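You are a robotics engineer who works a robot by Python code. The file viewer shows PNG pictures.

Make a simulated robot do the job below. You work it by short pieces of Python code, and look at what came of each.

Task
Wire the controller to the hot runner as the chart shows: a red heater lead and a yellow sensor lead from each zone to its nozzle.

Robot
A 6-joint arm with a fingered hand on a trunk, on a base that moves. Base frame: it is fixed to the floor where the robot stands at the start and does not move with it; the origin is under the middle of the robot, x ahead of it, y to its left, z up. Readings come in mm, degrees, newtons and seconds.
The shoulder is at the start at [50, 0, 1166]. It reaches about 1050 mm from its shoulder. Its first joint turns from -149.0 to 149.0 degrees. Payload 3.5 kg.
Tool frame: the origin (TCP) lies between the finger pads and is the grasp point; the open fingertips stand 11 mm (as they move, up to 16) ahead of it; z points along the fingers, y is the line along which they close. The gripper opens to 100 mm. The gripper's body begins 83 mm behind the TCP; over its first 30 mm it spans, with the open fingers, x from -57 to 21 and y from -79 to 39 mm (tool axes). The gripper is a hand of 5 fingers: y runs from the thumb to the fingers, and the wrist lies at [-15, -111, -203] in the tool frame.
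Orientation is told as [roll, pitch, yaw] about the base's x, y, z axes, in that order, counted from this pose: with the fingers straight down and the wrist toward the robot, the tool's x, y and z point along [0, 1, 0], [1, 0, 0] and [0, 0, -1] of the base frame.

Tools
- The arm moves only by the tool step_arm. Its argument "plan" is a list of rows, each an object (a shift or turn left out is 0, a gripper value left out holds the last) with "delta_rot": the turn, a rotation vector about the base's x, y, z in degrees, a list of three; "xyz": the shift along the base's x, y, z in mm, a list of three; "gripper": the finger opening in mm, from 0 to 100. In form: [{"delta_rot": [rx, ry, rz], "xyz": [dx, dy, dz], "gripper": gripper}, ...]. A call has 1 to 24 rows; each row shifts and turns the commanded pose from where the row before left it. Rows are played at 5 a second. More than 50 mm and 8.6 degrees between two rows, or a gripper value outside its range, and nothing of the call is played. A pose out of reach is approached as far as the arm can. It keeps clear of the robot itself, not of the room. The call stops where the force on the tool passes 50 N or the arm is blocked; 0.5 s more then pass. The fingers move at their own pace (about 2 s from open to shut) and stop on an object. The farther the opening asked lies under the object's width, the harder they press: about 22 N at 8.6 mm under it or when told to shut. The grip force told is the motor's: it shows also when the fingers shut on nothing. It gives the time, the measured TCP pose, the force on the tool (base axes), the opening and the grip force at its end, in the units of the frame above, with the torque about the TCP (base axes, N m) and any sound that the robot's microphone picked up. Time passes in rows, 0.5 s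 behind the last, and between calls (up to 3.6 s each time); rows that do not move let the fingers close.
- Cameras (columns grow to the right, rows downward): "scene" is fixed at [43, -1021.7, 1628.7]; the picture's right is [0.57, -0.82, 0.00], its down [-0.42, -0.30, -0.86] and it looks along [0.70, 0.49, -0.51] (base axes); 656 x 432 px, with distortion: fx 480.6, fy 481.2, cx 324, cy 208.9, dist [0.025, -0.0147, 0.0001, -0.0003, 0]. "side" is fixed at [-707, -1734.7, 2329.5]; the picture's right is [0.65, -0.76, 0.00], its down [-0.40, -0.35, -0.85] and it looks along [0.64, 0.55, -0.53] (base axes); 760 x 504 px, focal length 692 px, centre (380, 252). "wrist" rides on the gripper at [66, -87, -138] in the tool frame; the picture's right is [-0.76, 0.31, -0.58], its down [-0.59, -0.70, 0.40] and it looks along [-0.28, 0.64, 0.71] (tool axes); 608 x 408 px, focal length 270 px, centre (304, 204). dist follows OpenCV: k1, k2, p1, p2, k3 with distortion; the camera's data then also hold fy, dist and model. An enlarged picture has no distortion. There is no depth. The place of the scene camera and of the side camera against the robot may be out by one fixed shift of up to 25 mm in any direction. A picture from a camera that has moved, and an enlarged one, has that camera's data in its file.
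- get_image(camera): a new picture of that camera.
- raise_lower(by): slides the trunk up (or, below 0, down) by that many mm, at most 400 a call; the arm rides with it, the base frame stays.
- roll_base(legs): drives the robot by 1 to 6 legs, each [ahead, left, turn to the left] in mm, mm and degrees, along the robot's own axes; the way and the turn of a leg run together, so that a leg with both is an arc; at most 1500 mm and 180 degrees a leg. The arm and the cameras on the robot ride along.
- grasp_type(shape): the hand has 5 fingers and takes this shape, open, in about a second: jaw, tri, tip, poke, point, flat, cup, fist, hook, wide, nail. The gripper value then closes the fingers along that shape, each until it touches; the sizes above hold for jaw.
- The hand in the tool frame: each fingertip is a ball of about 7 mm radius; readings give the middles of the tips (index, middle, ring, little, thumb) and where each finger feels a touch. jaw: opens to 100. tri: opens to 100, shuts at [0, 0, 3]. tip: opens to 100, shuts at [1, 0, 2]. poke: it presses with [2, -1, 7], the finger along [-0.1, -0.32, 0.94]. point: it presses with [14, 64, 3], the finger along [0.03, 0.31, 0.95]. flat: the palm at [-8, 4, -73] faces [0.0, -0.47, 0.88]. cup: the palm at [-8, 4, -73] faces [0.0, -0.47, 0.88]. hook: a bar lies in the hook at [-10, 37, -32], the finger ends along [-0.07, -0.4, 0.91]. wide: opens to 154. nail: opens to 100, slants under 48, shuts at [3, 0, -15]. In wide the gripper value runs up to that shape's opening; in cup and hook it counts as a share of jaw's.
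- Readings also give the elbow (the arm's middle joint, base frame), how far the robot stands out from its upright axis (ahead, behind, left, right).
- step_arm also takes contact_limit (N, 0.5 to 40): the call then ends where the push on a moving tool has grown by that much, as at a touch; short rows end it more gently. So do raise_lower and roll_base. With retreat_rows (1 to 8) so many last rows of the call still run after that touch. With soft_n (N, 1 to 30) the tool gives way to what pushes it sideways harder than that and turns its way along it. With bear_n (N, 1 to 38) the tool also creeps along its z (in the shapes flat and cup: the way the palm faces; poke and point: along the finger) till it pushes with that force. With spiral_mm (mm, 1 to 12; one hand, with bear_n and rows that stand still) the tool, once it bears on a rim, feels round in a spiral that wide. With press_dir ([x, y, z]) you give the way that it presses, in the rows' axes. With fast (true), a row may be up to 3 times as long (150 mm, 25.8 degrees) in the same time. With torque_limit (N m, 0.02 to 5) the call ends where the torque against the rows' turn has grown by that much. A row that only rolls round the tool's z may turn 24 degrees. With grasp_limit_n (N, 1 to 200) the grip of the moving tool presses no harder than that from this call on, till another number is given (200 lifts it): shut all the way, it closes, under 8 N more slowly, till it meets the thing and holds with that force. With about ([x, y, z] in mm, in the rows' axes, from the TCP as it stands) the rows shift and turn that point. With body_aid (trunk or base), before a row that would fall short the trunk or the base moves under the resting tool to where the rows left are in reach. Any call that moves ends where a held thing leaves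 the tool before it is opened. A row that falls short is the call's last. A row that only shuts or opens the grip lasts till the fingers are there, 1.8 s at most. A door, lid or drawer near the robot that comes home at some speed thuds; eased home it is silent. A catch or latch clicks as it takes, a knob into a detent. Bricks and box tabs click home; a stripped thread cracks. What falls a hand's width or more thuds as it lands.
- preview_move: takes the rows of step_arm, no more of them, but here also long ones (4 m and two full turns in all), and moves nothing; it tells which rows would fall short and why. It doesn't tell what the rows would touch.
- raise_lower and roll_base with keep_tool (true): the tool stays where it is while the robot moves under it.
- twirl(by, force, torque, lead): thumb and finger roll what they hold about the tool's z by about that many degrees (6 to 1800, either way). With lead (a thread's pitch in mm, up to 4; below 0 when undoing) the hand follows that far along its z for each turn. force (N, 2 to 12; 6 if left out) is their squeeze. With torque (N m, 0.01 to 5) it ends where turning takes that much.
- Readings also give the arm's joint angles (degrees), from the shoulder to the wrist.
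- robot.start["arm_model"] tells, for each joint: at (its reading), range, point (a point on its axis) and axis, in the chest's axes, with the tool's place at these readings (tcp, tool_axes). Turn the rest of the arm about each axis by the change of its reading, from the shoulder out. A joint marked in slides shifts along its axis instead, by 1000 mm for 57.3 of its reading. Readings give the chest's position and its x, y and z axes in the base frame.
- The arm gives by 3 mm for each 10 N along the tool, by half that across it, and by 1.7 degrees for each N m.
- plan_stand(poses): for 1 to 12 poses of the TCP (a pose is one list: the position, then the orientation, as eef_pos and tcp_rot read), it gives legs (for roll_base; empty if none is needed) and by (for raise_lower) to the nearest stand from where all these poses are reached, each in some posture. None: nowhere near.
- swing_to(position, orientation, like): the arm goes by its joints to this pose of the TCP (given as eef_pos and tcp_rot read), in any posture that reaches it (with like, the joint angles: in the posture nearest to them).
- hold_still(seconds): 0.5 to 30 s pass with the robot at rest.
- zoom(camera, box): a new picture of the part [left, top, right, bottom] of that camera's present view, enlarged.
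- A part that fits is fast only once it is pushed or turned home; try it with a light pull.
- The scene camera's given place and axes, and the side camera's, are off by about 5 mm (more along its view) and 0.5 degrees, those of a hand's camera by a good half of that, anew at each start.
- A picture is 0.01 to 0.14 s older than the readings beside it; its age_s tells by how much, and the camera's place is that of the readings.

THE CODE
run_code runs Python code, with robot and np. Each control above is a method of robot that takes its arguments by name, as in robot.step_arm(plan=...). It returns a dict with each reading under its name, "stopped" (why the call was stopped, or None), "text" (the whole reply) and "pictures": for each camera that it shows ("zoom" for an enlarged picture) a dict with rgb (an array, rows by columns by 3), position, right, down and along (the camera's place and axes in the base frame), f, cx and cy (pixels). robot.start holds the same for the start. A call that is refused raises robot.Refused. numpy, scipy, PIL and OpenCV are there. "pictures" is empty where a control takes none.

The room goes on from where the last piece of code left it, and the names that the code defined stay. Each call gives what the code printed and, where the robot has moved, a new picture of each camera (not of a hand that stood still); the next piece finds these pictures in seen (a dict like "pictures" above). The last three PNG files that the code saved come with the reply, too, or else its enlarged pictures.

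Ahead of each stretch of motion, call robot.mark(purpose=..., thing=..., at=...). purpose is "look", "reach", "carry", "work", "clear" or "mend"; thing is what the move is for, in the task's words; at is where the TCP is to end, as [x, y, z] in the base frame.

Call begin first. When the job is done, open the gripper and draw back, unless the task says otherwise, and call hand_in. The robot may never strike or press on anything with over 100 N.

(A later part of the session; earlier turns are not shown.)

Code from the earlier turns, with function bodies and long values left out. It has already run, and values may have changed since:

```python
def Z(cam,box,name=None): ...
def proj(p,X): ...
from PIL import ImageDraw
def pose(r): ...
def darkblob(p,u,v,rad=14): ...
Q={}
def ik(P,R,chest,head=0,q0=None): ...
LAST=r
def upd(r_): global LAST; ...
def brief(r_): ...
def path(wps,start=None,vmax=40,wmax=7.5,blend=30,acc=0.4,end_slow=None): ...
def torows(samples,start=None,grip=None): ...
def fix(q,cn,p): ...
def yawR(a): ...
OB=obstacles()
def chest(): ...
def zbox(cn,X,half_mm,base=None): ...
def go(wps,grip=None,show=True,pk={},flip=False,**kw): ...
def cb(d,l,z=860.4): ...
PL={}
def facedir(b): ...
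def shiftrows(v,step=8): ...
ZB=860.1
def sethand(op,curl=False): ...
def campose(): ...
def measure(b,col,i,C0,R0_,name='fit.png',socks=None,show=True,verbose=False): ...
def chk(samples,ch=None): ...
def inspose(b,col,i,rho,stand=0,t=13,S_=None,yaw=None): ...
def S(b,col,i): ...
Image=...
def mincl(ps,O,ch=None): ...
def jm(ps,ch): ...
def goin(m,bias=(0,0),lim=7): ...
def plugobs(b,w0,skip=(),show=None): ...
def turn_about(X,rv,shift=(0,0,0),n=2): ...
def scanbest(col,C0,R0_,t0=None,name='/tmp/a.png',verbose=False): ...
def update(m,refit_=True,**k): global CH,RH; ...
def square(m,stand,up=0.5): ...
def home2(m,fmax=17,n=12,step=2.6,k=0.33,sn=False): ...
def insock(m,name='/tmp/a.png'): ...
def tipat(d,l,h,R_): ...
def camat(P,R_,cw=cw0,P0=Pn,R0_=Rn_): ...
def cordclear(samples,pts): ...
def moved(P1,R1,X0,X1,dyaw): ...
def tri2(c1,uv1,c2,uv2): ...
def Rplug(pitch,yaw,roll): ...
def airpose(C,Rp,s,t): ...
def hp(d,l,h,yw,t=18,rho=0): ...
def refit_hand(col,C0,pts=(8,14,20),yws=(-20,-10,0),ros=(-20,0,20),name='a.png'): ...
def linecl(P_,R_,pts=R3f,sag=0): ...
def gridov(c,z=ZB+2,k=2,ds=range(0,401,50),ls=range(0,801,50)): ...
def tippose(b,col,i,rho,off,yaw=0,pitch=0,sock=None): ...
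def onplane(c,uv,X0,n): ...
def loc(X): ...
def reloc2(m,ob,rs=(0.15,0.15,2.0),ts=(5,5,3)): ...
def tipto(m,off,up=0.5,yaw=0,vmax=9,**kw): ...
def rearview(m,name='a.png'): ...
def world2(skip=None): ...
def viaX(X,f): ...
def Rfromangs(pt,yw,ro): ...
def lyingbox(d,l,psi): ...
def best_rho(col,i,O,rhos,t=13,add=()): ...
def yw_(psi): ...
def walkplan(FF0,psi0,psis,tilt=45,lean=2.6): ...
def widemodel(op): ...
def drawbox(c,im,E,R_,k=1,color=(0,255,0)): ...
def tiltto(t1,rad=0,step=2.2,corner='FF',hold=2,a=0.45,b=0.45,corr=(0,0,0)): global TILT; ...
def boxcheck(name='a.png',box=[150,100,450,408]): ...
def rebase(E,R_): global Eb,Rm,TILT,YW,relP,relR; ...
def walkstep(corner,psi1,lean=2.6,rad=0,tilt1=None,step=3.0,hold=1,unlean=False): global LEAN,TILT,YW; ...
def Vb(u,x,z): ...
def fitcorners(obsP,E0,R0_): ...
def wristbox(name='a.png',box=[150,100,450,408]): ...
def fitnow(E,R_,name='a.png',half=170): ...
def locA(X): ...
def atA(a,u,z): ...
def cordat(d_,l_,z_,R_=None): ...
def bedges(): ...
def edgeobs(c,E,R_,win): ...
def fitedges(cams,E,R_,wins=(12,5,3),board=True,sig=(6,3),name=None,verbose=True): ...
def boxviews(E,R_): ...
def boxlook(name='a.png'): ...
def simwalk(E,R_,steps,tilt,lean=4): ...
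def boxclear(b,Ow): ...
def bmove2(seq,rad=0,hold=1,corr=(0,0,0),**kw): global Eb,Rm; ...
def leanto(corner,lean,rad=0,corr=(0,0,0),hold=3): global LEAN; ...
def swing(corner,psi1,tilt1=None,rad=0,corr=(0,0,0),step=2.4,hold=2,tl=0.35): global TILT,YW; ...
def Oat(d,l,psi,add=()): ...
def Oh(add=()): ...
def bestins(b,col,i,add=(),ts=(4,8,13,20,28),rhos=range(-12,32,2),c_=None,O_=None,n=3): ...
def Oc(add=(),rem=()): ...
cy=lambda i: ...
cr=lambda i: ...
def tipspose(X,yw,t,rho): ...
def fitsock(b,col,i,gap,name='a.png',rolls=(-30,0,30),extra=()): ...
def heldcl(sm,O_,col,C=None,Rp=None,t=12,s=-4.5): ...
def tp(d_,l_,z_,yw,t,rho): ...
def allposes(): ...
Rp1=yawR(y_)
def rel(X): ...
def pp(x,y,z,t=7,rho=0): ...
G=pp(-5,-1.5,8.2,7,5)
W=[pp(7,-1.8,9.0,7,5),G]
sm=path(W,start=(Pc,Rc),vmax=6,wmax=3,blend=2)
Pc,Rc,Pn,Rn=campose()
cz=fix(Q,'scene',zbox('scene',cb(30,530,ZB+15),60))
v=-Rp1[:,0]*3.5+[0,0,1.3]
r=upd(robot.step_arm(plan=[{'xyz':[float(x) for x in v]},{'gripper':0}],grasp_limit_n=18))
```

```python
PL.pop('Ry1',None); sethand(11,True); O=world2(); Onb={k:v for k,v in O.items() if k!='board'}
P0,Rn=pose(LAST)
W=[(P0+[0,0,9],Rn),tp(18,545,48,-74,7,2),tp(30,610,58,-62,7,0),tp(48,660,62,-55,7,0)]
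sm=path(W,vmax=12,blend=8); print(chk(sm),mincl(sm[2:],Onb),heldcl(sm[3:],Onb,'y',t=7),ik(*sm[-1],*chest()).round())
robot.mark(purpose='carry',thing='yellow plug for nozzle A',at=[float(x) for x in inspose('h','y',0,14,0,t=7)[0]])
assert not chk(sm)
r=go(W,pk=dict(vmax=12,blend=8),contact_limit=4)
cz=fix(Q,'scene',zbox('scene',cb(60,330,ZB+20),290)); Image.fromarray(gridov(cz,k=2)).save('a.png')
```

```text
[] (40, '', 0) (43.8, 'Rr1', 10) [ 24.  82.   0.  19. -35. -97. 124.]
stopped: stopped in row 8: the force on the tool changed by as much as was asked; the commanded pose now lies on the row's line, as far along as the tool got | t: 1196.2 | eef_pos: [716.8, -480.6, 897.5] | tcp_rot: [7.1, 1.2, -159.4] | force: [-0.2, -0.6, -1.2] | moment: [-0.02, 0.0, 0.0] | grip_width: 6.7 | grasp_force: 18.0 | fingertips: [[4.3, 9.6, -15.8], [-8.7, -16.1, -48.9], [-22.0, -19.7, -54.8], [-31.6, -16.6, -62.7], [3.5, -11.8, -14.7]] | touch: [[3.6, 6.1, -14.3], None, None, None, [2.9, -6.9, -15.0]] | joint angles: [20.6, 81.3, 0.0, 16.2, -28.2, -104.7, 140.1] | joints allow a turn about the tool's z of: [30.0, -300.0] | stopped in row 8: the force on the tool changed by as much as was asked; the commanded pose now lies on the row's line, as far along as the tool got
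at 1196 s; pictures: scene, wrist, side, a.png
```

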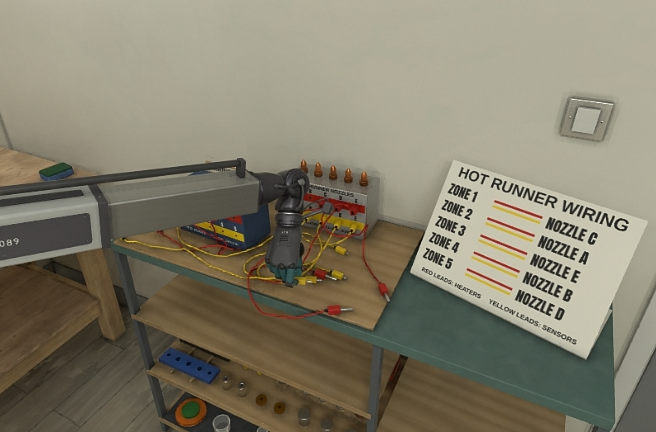

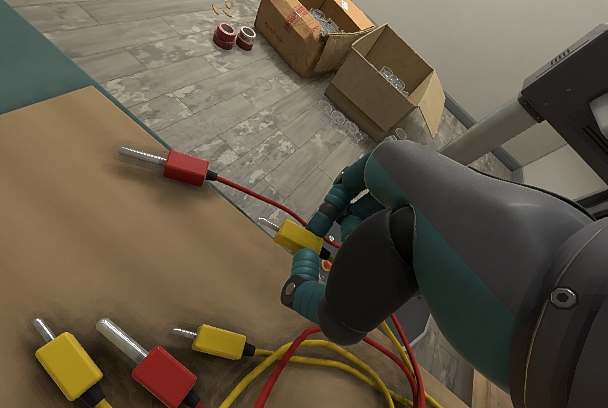

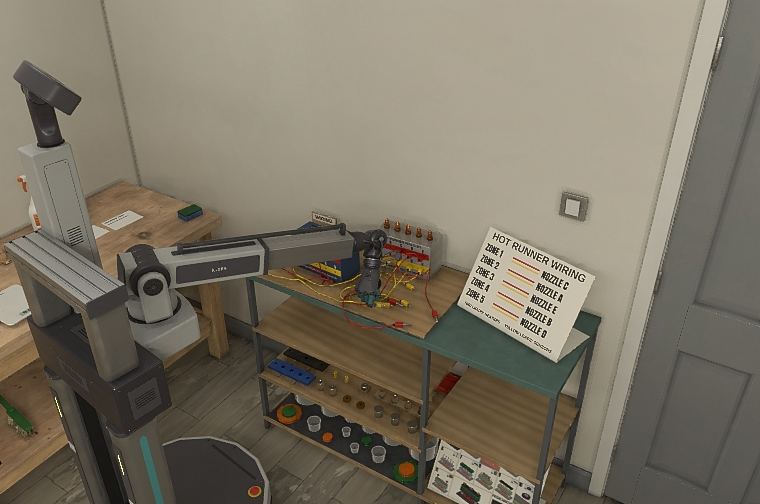

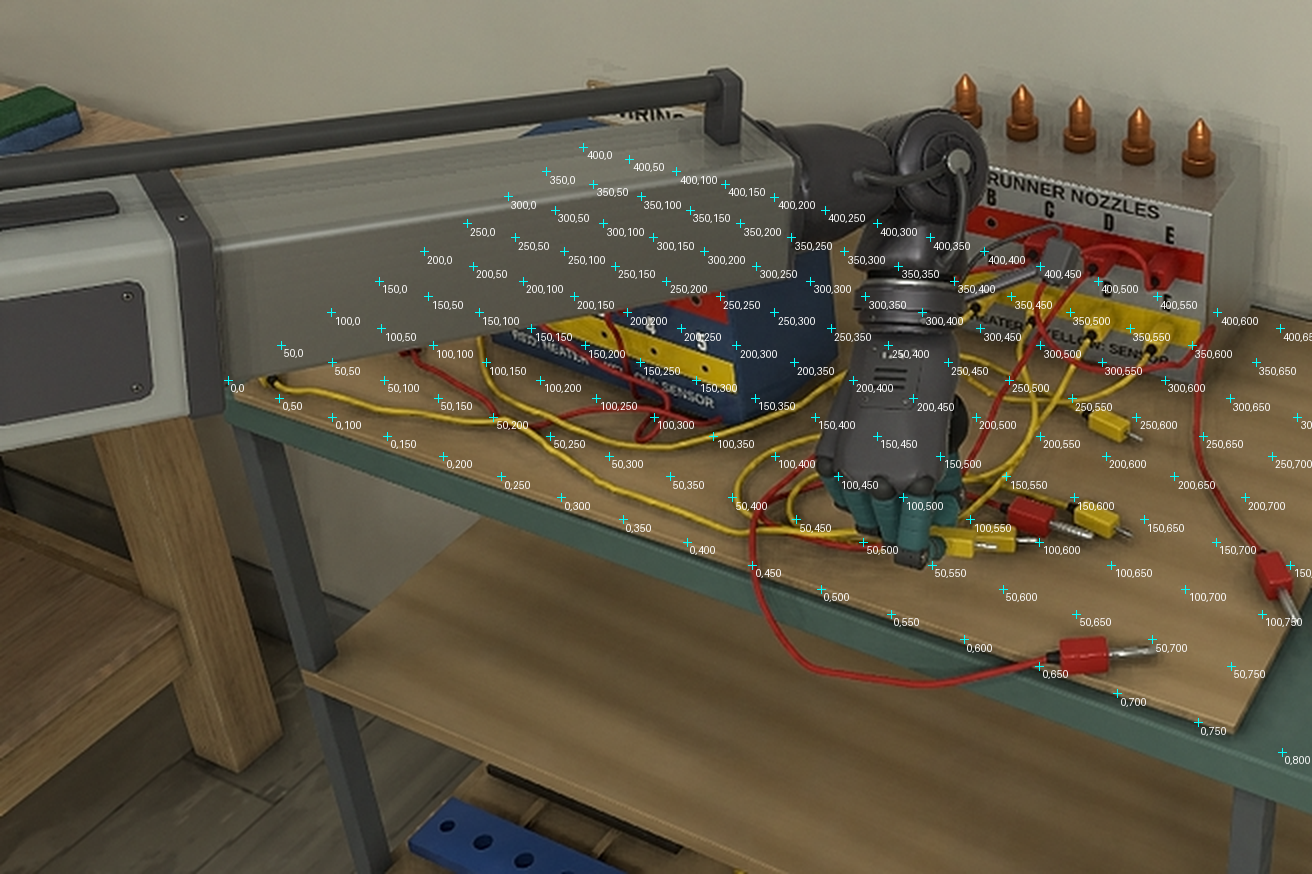

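```python
cz2=fix(Q,'side',zbox('side',cb(30,50,ZB),60)); Image.fromarray(gridov(cz2,k=1)).save('b.png')
cz3=fix(Q,'scene',zbox('scene',cb(30,50,ZB),60)); Image.fromarray(gridov(cz3,k=1)).save('c.png')
```

```text
at 1196 s; pictures: b.png, c.png
```

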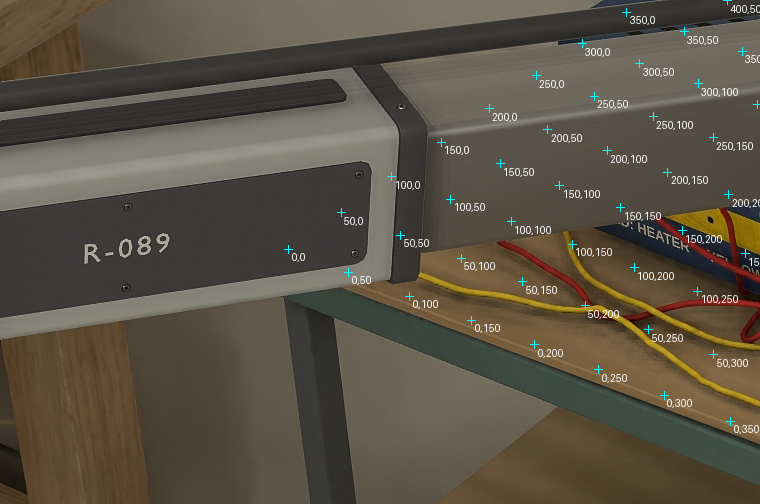

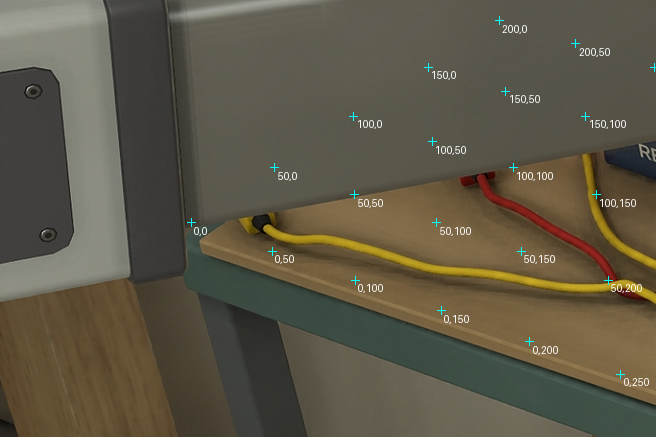

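```python
CH,RH=scanbest('y',np.array([8.5,-1,-14.0]),Rplug(7,-3,0),t0=7,name='a.png')
c2=chest()[0]+[40,0,0]
for rho in (10,14,18):
  print(rho,[(off,mincl([tippose('h','y',0,rho,off)],O,c2)[:2]) for off in ((-48,18,8),(-40,14,4),(-30,8,2),(-20,2,0),(-6,0,0),(6,0,0),(14,0,0))])
```

```text
in hand [  9.3  -0.8 -11.9] [ 7.3 -3.3 -5.3] [(514, 0)] cost 19.5 tips yaw -2.1 scores [2, -7, -13, -31, -42, -31, -10, 9, -42]
10 [((-48, 18, 8), (12.6, 'c')), ((-40, 14, 4), (6.8, 'c')), ((-30, 8, 2), (2.2, 'c')), ((-20, 2, 0), (-1.5, 'c')), ((-6, 0, 0), (-1.8, 'c')), ((6, 0, 0), (-0.0, 'c')), ((14, 0, 0), (3.1, 'c'))]
14 [((-48, 18, 8), (20.4, 'c')), ((-40, 14, 4), (14.3, 'c')), ((-30, 8, 2), (8.8, 'c')), ((-20, 2, 0), (4.0, 'c')), ((-6, 0, 0), (2.8, 'c')), ((6, 0, 0), (4.3, 'hy1')), ((14, 0, 0), (3.9, 'hy1'))]
18 [((-48, 18, 8), (22.8, 'c')), ((-40, 14, 4), (17.7, 'c')), ((-30, 8, 2), (11.4, 'c')), ((-20, 2, 0), (10.3, 'c')), ((-6, 0, 0), (6.4, 'hy1b')), ((6, 0, 0), (2.6, 'hy1')), ((14, 0, 0), (1.9, 'hy1'))]
at 1196 s; pictures: a.png
```

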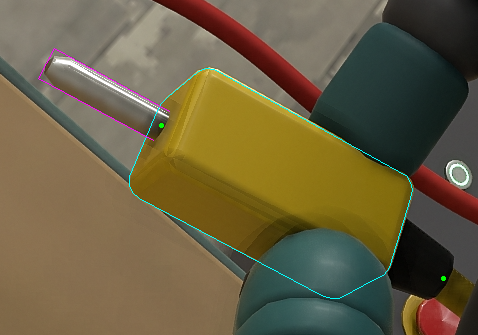

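```python
P0,Rn=pose(LAST)
r=go([tp(22,610,75,-60,7,0)],pk=dict(vmax=14))
r=upd(robot.roll_base(legs=[[40,0,0]])); print(chest(),r['force'],r['stopped'])
M=tippose('h','y',0,16,(-46,16,8))
W=[tp(100,610,115,-40,7,4),tp(150,530,150,-5,7,12),tp(195,445,150,10,7,16),(M[0]+[0,0,30],M[1]),M]
sm=path(W,vmax=24,blend=20,end_slow=0.3); print(chk(sm),mincl(sm,O),heldcl(sm,O,'y',CH,RH))
assert not chk(sm) and mincl(sm,O)[0]>8
r=go(W,pk=dict(vmax=24,blend=20,end_slow=0.3))
cz=fix(Q,'scene',zbox('scene',cb(60,380,ZB+20),290)); Image.fromarray(gridov(cz,k=2)).save('a.png')
```

```text
stopped: None | t: 1197.6 | eef_pos: [722.8, -521.9, 918.1] | tcp_rot: [7.0, -0.2, -150.3] | force: [0.2, 0.2, -0.5] | moment: [0.01, 0.03, 0.04] | grip_width: 6.7 | grasp_force: 17.7 | fingertips: [[4.3, 9.6, -15.8], [-8.7, -16.1, -48.9], [-22.0, -19.7, -54.8], [-31.6, -16.6, -62.7], [3.5, -11.8, -14.7]] | touch: [[4.0, 5.9, -15.2], None, None, None, [2.6, -7.0, -14.7]] | joint angles: [22.6, 82.8, 0.0, 16.4, -33.1, -101.3, 129.2] | joints allow a turn about the tool's z of: [40.0, -270.0]
(array([  85.9, -145.6, 1214.9]), np.float64(0.3953346047597427)) [0.1, 0.1, -0.5] None
[] (19.7, 'c', 1) (24.8, 'hy1b', 17)
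stopped: None | t: 1203.0 | eef_pos: [885.0, -320.1, 899.6] | tcp_rot: [6.7, 15.8, -81.8] | force: [0.2, 0.5, 0.6] | moment: [0.01, 0.02, 0.04] | grip_width: 6.7 | grasp_force: 18.3 | fingertips: [[4.3, 9.6, -15.8], [-8.7, -16.1, -48.9], [-22.0, -19.7, -54.8], [-31.6, -16.6, -62.7], [3.5, -11.8, -14.7]] | touch: [[4.5, 6.5, -14.9], None, None, None, [2.6, -6.8, -14.7]] | joint angles: [10.8, 82.6, 0.0, 13.8, -19.4, -71.3, 78.9] | joints allow a turn about the tool's z of: [50.0, -160.0]
at 1203 s; pictures: scene, wrist, side, a.png
```

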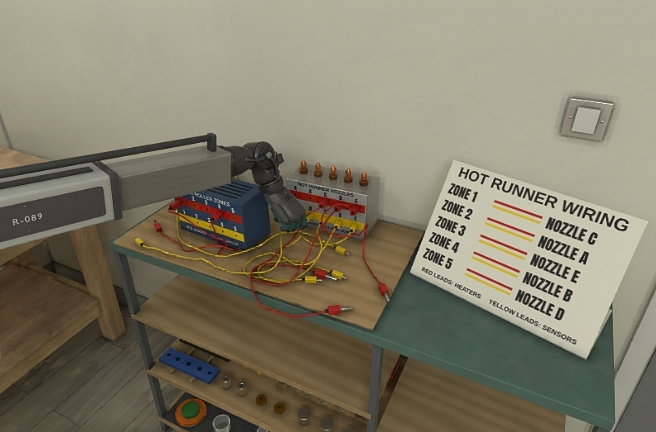

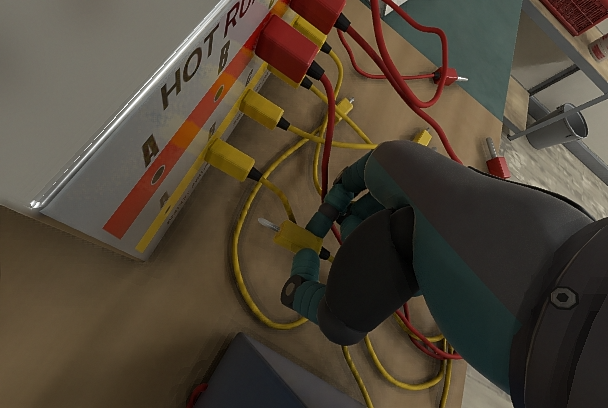

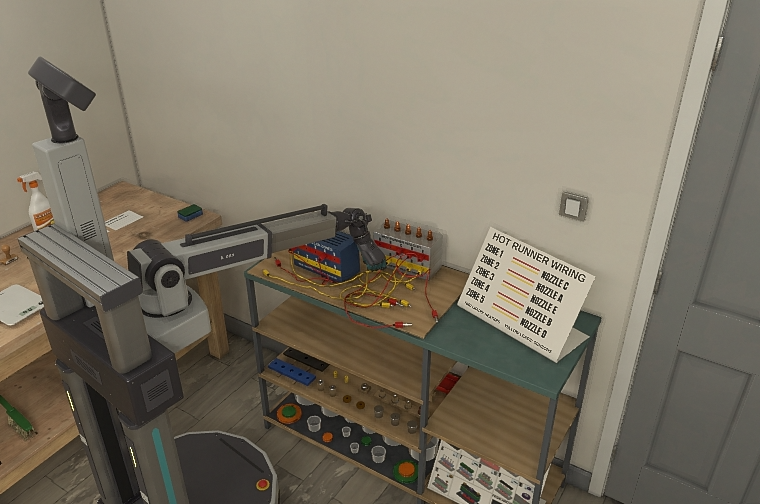

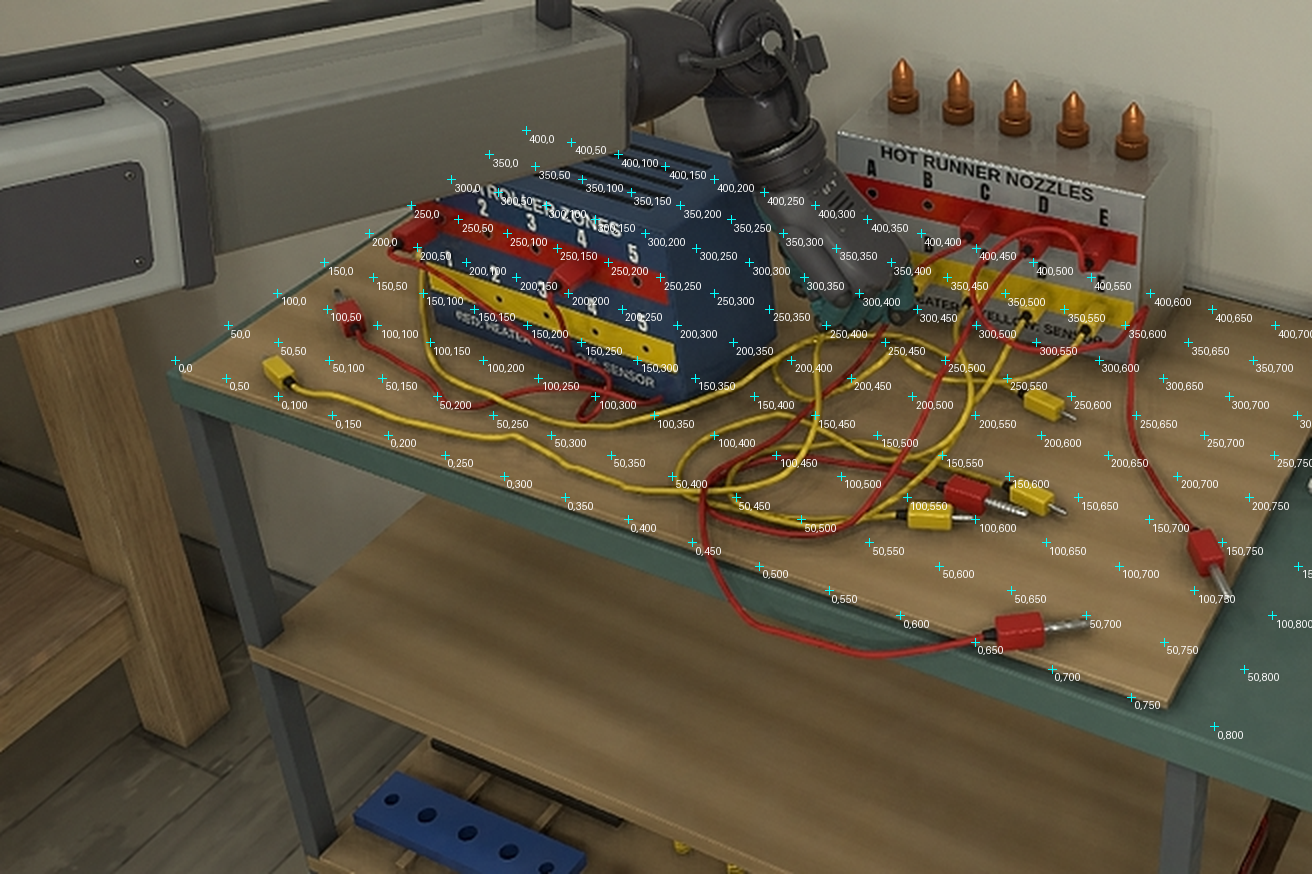

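```python
m=measure('h','y',0,CH,RH,name='a.png'); m['C'],m['Rm']=CH,RH; update(m,t0=7,name='b.png')
ob=plugobs('h',m['w0'],show='c.png')
```

```text
shift [0.8, 1.52, 0.19, -0.06, 0.01, 0.07] {('y', 0): (0.5, [-0.1, 0.1]), ('r', 0): (0.3, [-0.1, -0.2]), ('r', 1): (0.47, [0.2, 0.2])}
plug [  9.4  -0.9 -11.8] [ 7.2 -3.9 -4.9] [(501, 23)] cost 31.6 | tip [37.  -2.7 -8.3] | tip-socket along,right,up [-45.8, 17.56, 7.62] axis right,up deg [-0.4  0.5]
in hand [  9.4  -0.9 -11.8] [ 7.2 -3.8 -5. ] [(519, 24)] cost 36.6 tips yaw -2.1 scores [10, 5, 5, -14, -25, -15, 6, 25, -25]
tip-socket along,right,up [-45.81, 17.59, 7.6] axis right,up [-0.4  0.5]
('r', 2) off along,right,up [1.42, -2.73, 1.65] roll -4 [(659, 0)] 27.2
('y', 1) off along,right,up [1.39, -1.46, 0.75] roll 26 [(621, 0)] 15.7
('y', 2) off along,right,up [1.48, -1.41, 1.01] roll 1 [(568, 0)] 10.7
('y', 3) off along,right,up [1.45, -1.05, 0.25] roll 6 [(284, 0)] 4.6
('y', 4) off along,right,up [1.67, -1.35, 0.02] roll -19 [(257, 0)] 11.5
at 1203 s; pictures: a.png, b.png, c.png
```

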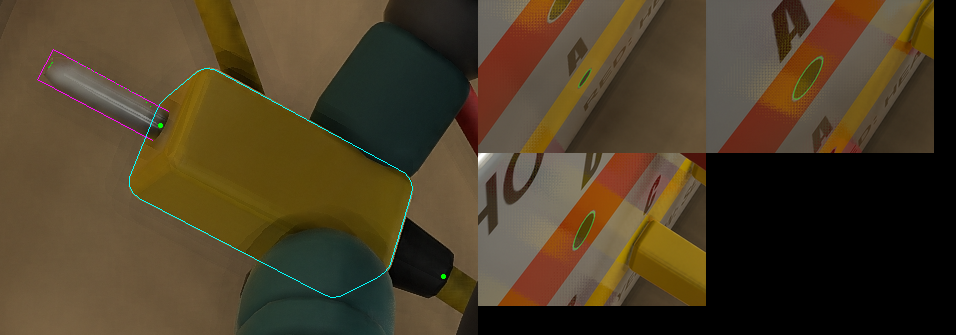

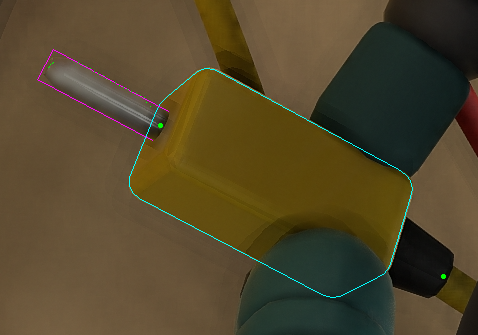

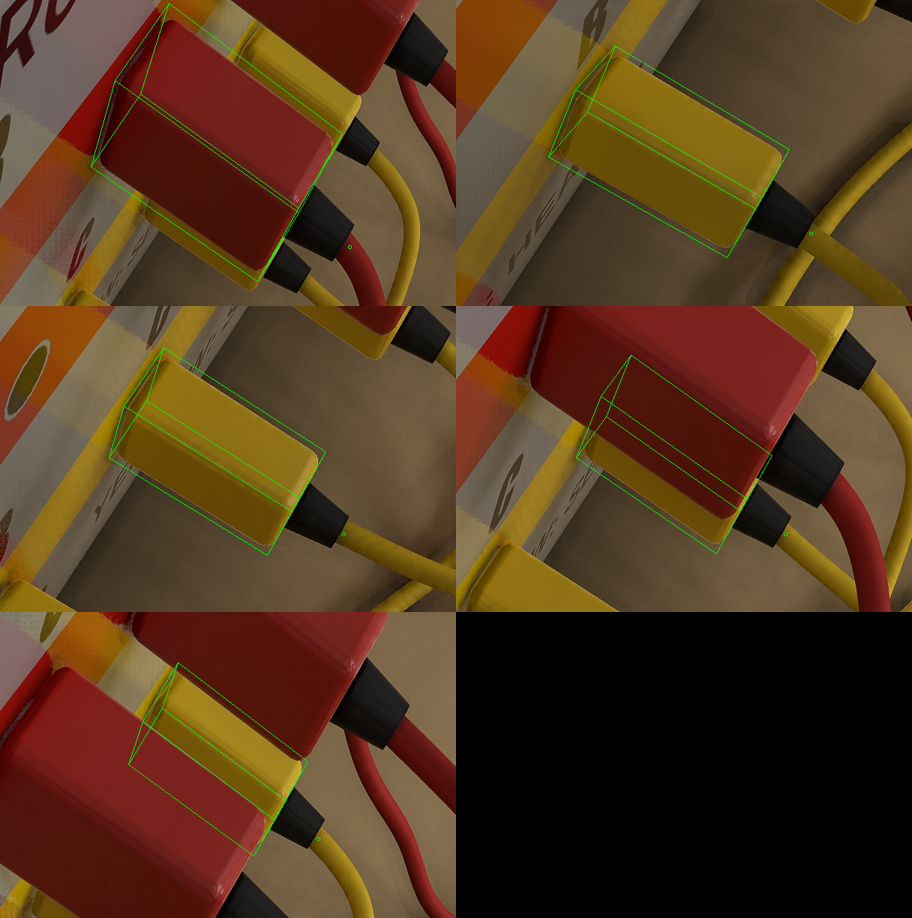

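```python
robot.mark(purpose='work',thing='yellow plug into nozzle A',at=[float(x) for x in tippose('h','y',0,16,(14,0,0),sock=m['sock'])[0]])
r=tipto(m,(-6,0,0),vmax=10); update(m,refit_=False)
r,dp=goin(m)
```

```text
[1.0, -0.4, 0.8] None
tip-socket along,right,up [-5.47, -0.86, 0.7] axis right,up [-0.2  0.4]
depth 3.3 [-2.9, -1.0, 0.3] None stopped in row 4: the force on the tool changed by as much as was asked; the commanded pose now lies on the row's line, as far along as the tool got
at 1207 s; pictures: scene, wrist, side
```

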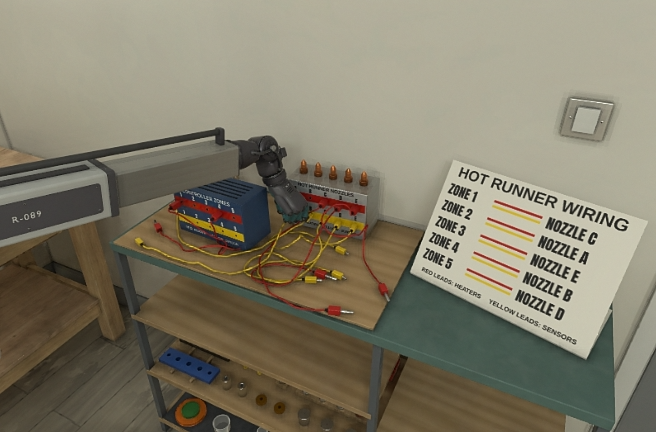

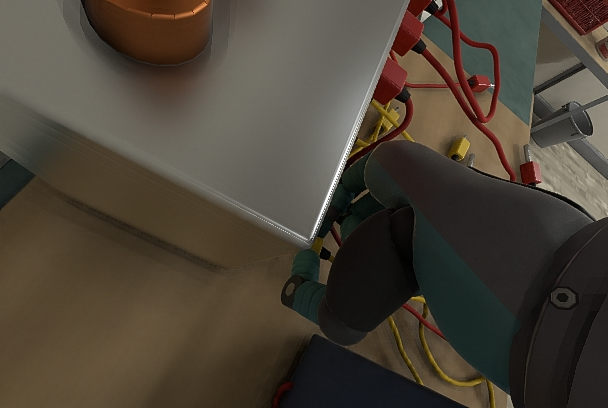

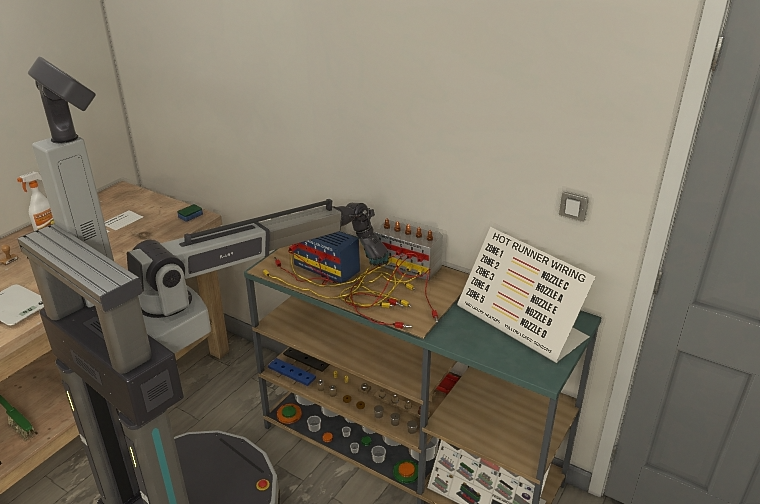

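```python
brief(LAST); update(m,refit_=False)
cz=fix(Q,'scene',zbox('scene',m['sock']-facedir('h')*15,50)); Image.fromarray(np.asarray(cz['rgb'])).save('a.png')
rearview(m,'b.png')
```

```text
stopped: stopped in row 4: the force on the tool changed by as much as was asked; the commanded pose now lies on the row's line, as far along as the tool got | t: 1206.9 | eef_pos: [928.6, -292.8, 892.1] | tcp_rot: [6.5, 16.1, -82.2] | force: [-2.9, -1.0, 0.3] | moment: [-0.01, -0.14, -0.1] | grip_width: 6.7 | grasp_force: 18.1 | fingertips: [[4.3, 9.6, -15.8], [-8.7, -16.1, -48.9], [-22.0, -19.7, -54.8], [-31.6, -16.6, -62.7], [3.5, -11.8, -14.7]] | touch: [[3.8, 5.6, -14.5], None, None, None, [2.9, -7.0, -15.2]] | joint angles: [8.2, 82.5, 0.0, 16.2, -19.7, -72.4, 81.8] | joints allow a turn about the tool's z of: [20.0, -140.0] | stopped in row 4: the force on the tool changed by as much as was asked; the commanded pose now lies on the row's line, as far along as the tool got
tip-socket along,right,up [4.4, 0.61, -0.4] axis right,up [0.  0.4]
[ 18.8  -2.2 -11. ]
at 1207 s; pictures: a.png, b.png
```

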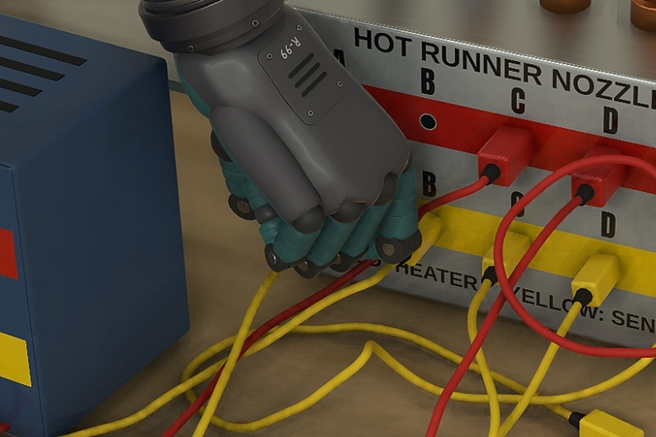

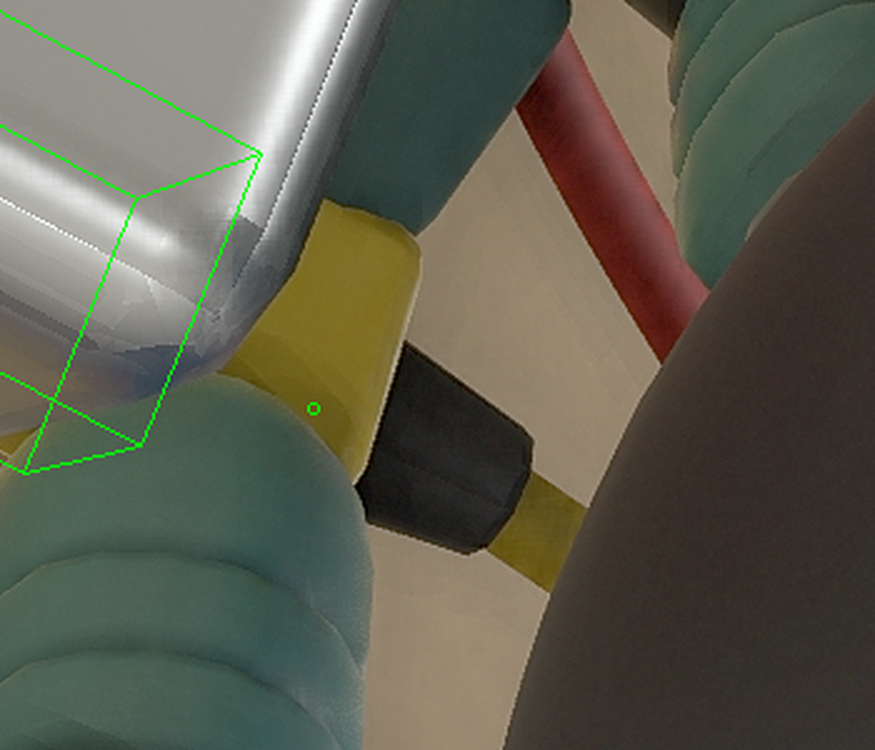

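```python
dd=facedir('h')
r=upd(robot.step_arm(plan=turn_about(m['sock'],-dd*3.0,n=2))); print(r['force'],r['moment'],r['tcp_rot'])
update(m,refit_=False)
sn=home2(m,n=4)
```

```text
[-4.2, -1.4, 0.0] [0.01, -0.1, -0.16] [6.8, 13.2, -82.3]
tip-socket along,right,up [4.18, 1.13, 1.15] axis right,up [0.1 0.5]
depth 6.5 F along,right,up [-10.6, -0.5, 1.3] [-0.05, -0.23, -0.29] None
depth 9.9 F along,right,up [-9.8, -0.8, 3.1] [-0.11, -0.16, -0.23] None
depth 10.9 F along,right,up [-14.1, -0.7, 1.6] [-0.11, -0.2, -0.23] None
depth 11.5 F along,right,up [-15.9, -0.6, 1.5] [-0.1, -0.23, -0.23] None
at 1209 s; pictures: scene, wrist, side
```

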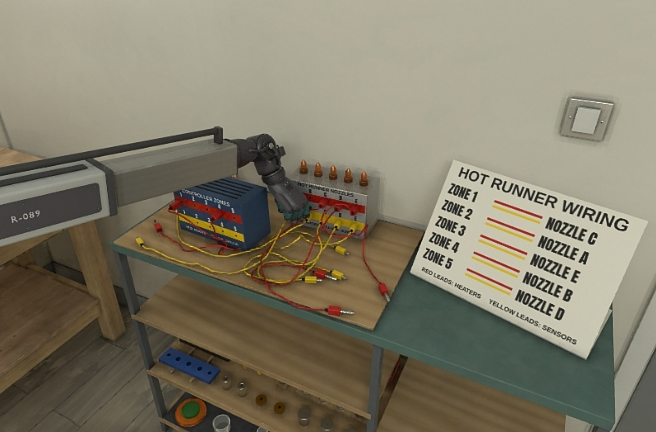

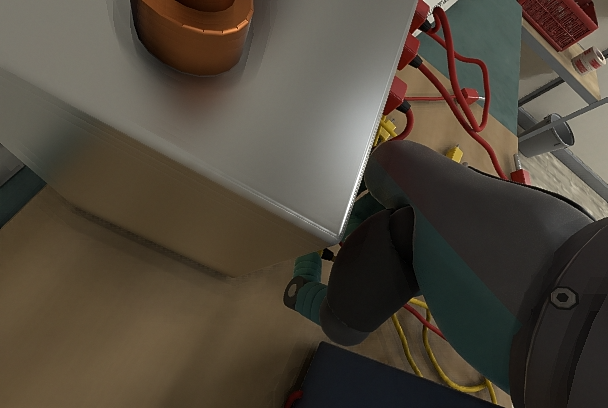

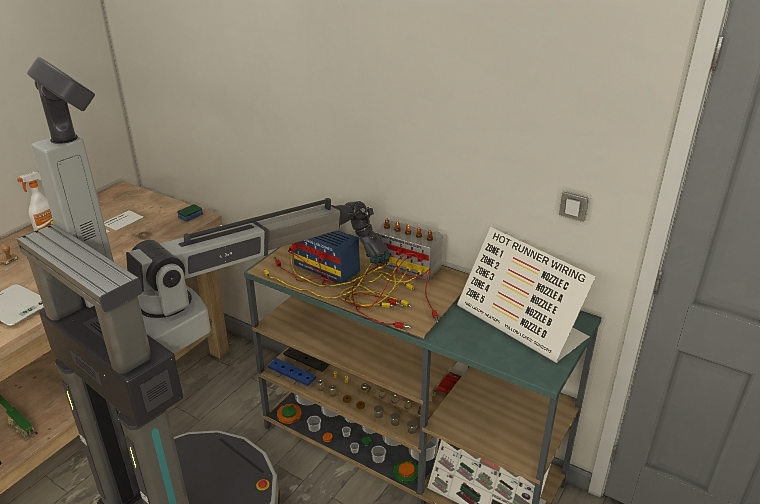

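```python
sn=home2(m,fmax=23,n=5); print(sn); brief(LAST)
```

```text
depth 14.2 F along,right,up [-18.6, -0.2, 0.2] [-0.02, -0.3, -0.2] None
depth 14.6 F along,right,up [-20.1, 0.4, 1.7] [-0.01, -0.34, -0.22] None
depth 18.2 F along,right,up [-20.7, 2.1, 2.3] [0.01, -0.3, -0.23] None
depth 19.5 F along,right,up [-20.9, 0.1, -0.4] [0.02, -0.32, -0.25] None
depth 21.2 F along,right,up [-20.9, -1.2, 0.1] [-0.02, -0.36, -0.23] None
False
stopped: None | t: 1211.9 | eef_pos: [946.1, -291.5, 896.3] | tcp_rot: [6.9, 13.0, -82.5] | force: [-20.7, -3.0, 0.1] | moment: [-0.02, -0.36, -0.23] | grip_width: 6.6 | grasp_force: 17.8 | fingertips: [[3.7, 10.1, -15.5], [-8.7, -16.1, -48.9], [-22.0, -19.7, -54.8], [-31.6, -16.6, -62.7], [-0.7, -10.6, -15.1]] | touch: [[3.6, 6.3, -14.5], None, None, None, [-0.7, -5.8, -15.1]] | joint angles: [7.0, 82.5, 0.0, 17.0, -23.0, -72.1, 83.9] | joints allow a turn about the tool's z of: [10.0, -130.0]
at 1212 s; pictures: scene, wrist, side
```

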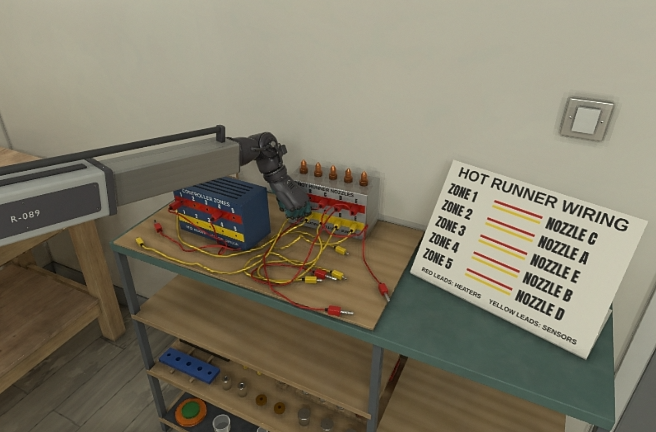

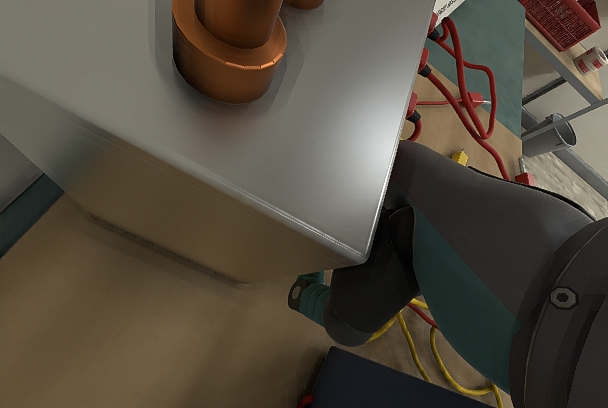

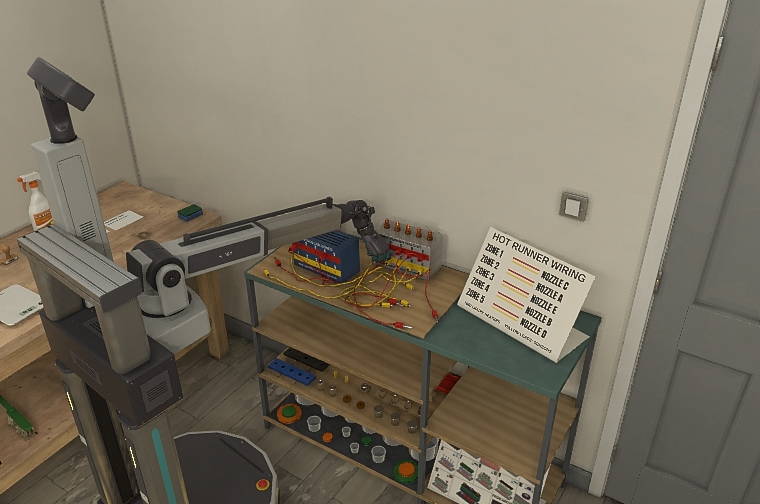

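```python
cz=fix(Q,'scene',zbox('scene',m['sock']+[0,-60,20],90)); im=Image.fromarray(np.asarray(cz['rgb'])).resize((1312,874),Image.LANCZOS); dr=ImageDraw.Draw(im)
for col in 'ry':
    for i in range(5):
        u,v=proj(cz,S('h',col,i))*2; dr.ellipse([u-3,v-3,u+3,v+3],fill=(0,255,0))
im.save('a.png')
u,v=proj(cz,S('h','r',1)); print(np.array(darkblob(cz,u,v,rad=12)[:2])-[u,v], cz['f']/np.linalg.norm(S('h','r',1)-cz['position']))
cw=fix(Q,'wrist',robot.get_image(camera='wrist')['pictures']['wrist']); im=Image.fromarray(np.asarray(cw['rgb'])).resize((1216,816),Image.LANCZOS); dr=ImageDraw.Draw(im)
o=OB['h']; 
for sx in (-1,1):
    for sy in (-1,1):
        for sz in (-1,1):
            X=o[0]+o[1]@(o[2]*[sx,sy,sz])
            if (X-cw['position'])@cw['along']>10: u,v=proj(cw,X)*2; dr.ellipse([u-4,v-4,u+4,v+4],fill=(0,255,0))
im.save('b.png')
```

```text
[1.1 0.2] 2.1761372656729265
at 1212 s; pictures: a.png, b.png
```

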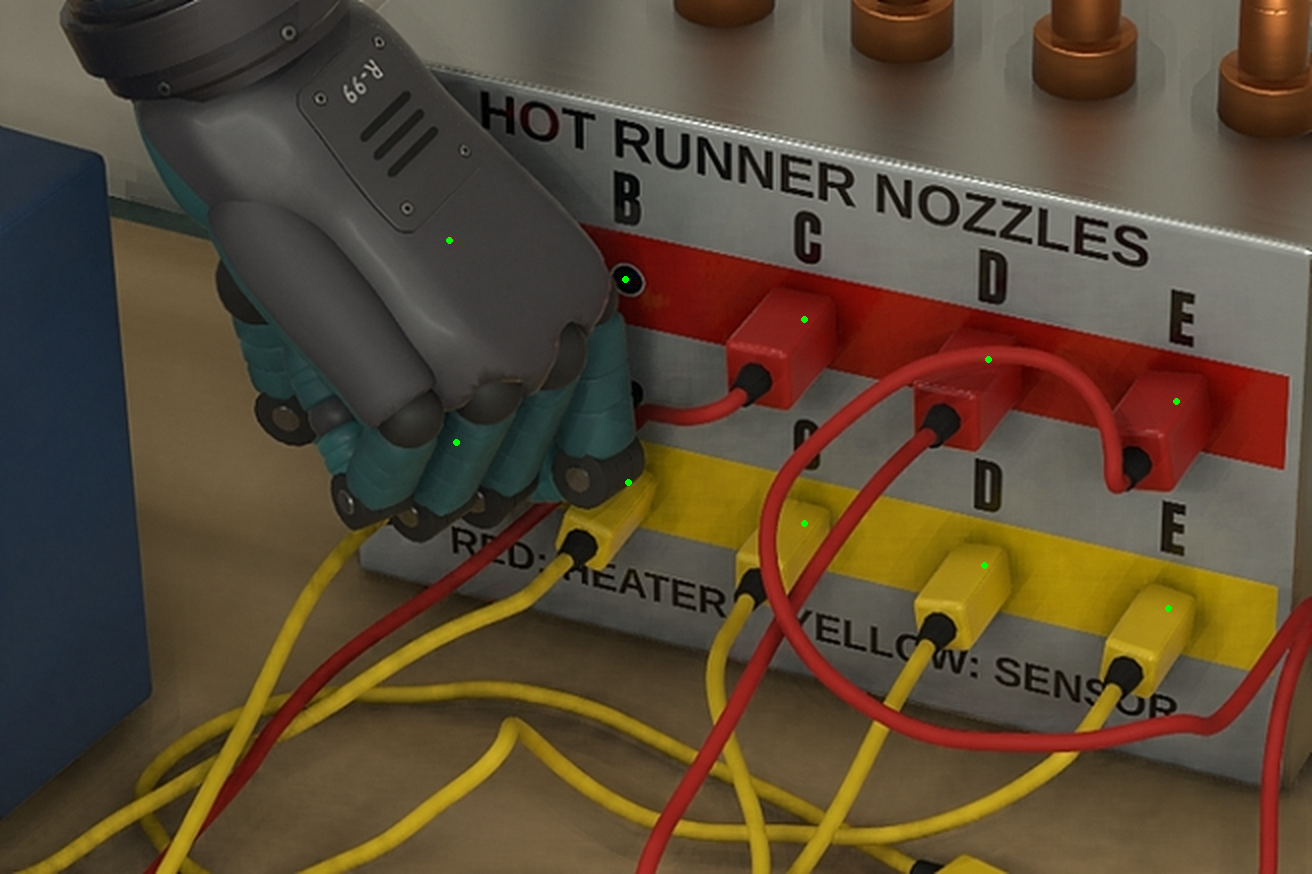

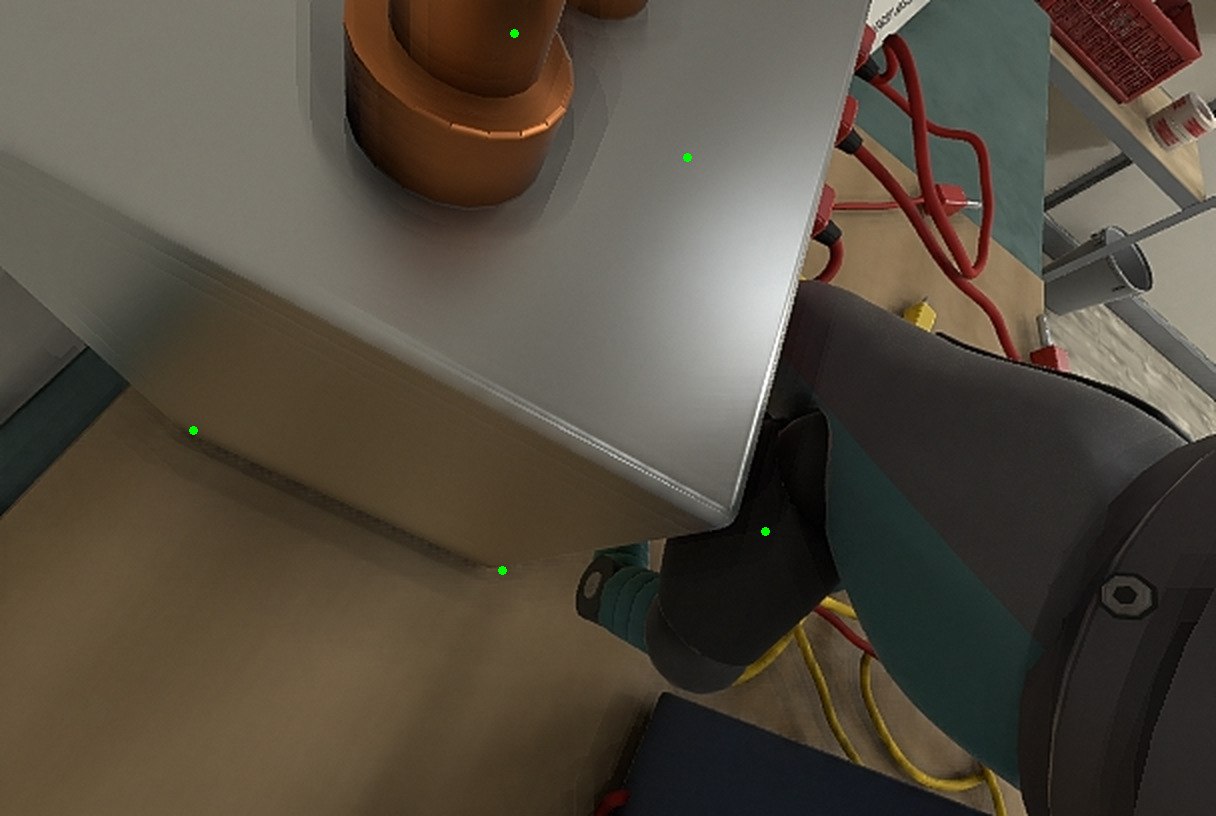

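```python
robot.mark(purpose='mend',thing='yellow plug at nozzle A (not snapped)',at=[float(x) for x in pose(LAST)[0]-dd*40])
r=upd(robot.step_arm(plan=shiftrows(-dd*8,4)+[{'gripper':21}])); print(r['force'],r['moment'],r.get('touch'),r['stopped'],r.get('heard'))
Uh=yawR(Q['ha'])[:,0]
r=upd(robot.step_arm(plan=shiftrows(-dd*26+Uh*1.5+[0,0,4],7),contact_limit=6)); print(r['force'],r['moment'],r.get('touch'),r['stopped'],r.get('heard'))
update(m,refit_=False)
cw=fix(Q,'wrist',Z('wrist',[190,150,370,271])); Image.fromarray(np.asarray(cw['rgb'])).resize((1216,816),Image.LANCZOS).save('a.png')
```

```text
[-1.3, 3.1, 2.0] [-0.15, -0.04, -0.04] [[0.0, 38.2, -26.9], None, None, None, None] None None
[0.4, 0.5, 0.4] [0.01, 0.01, 0.0] None None None
tip-socket along,right,up [-6.71, 0.75, 7.95] axis right,up [-0.2  0.5]
at 1215 s; pictures: scene, wrist, side, a.png
```

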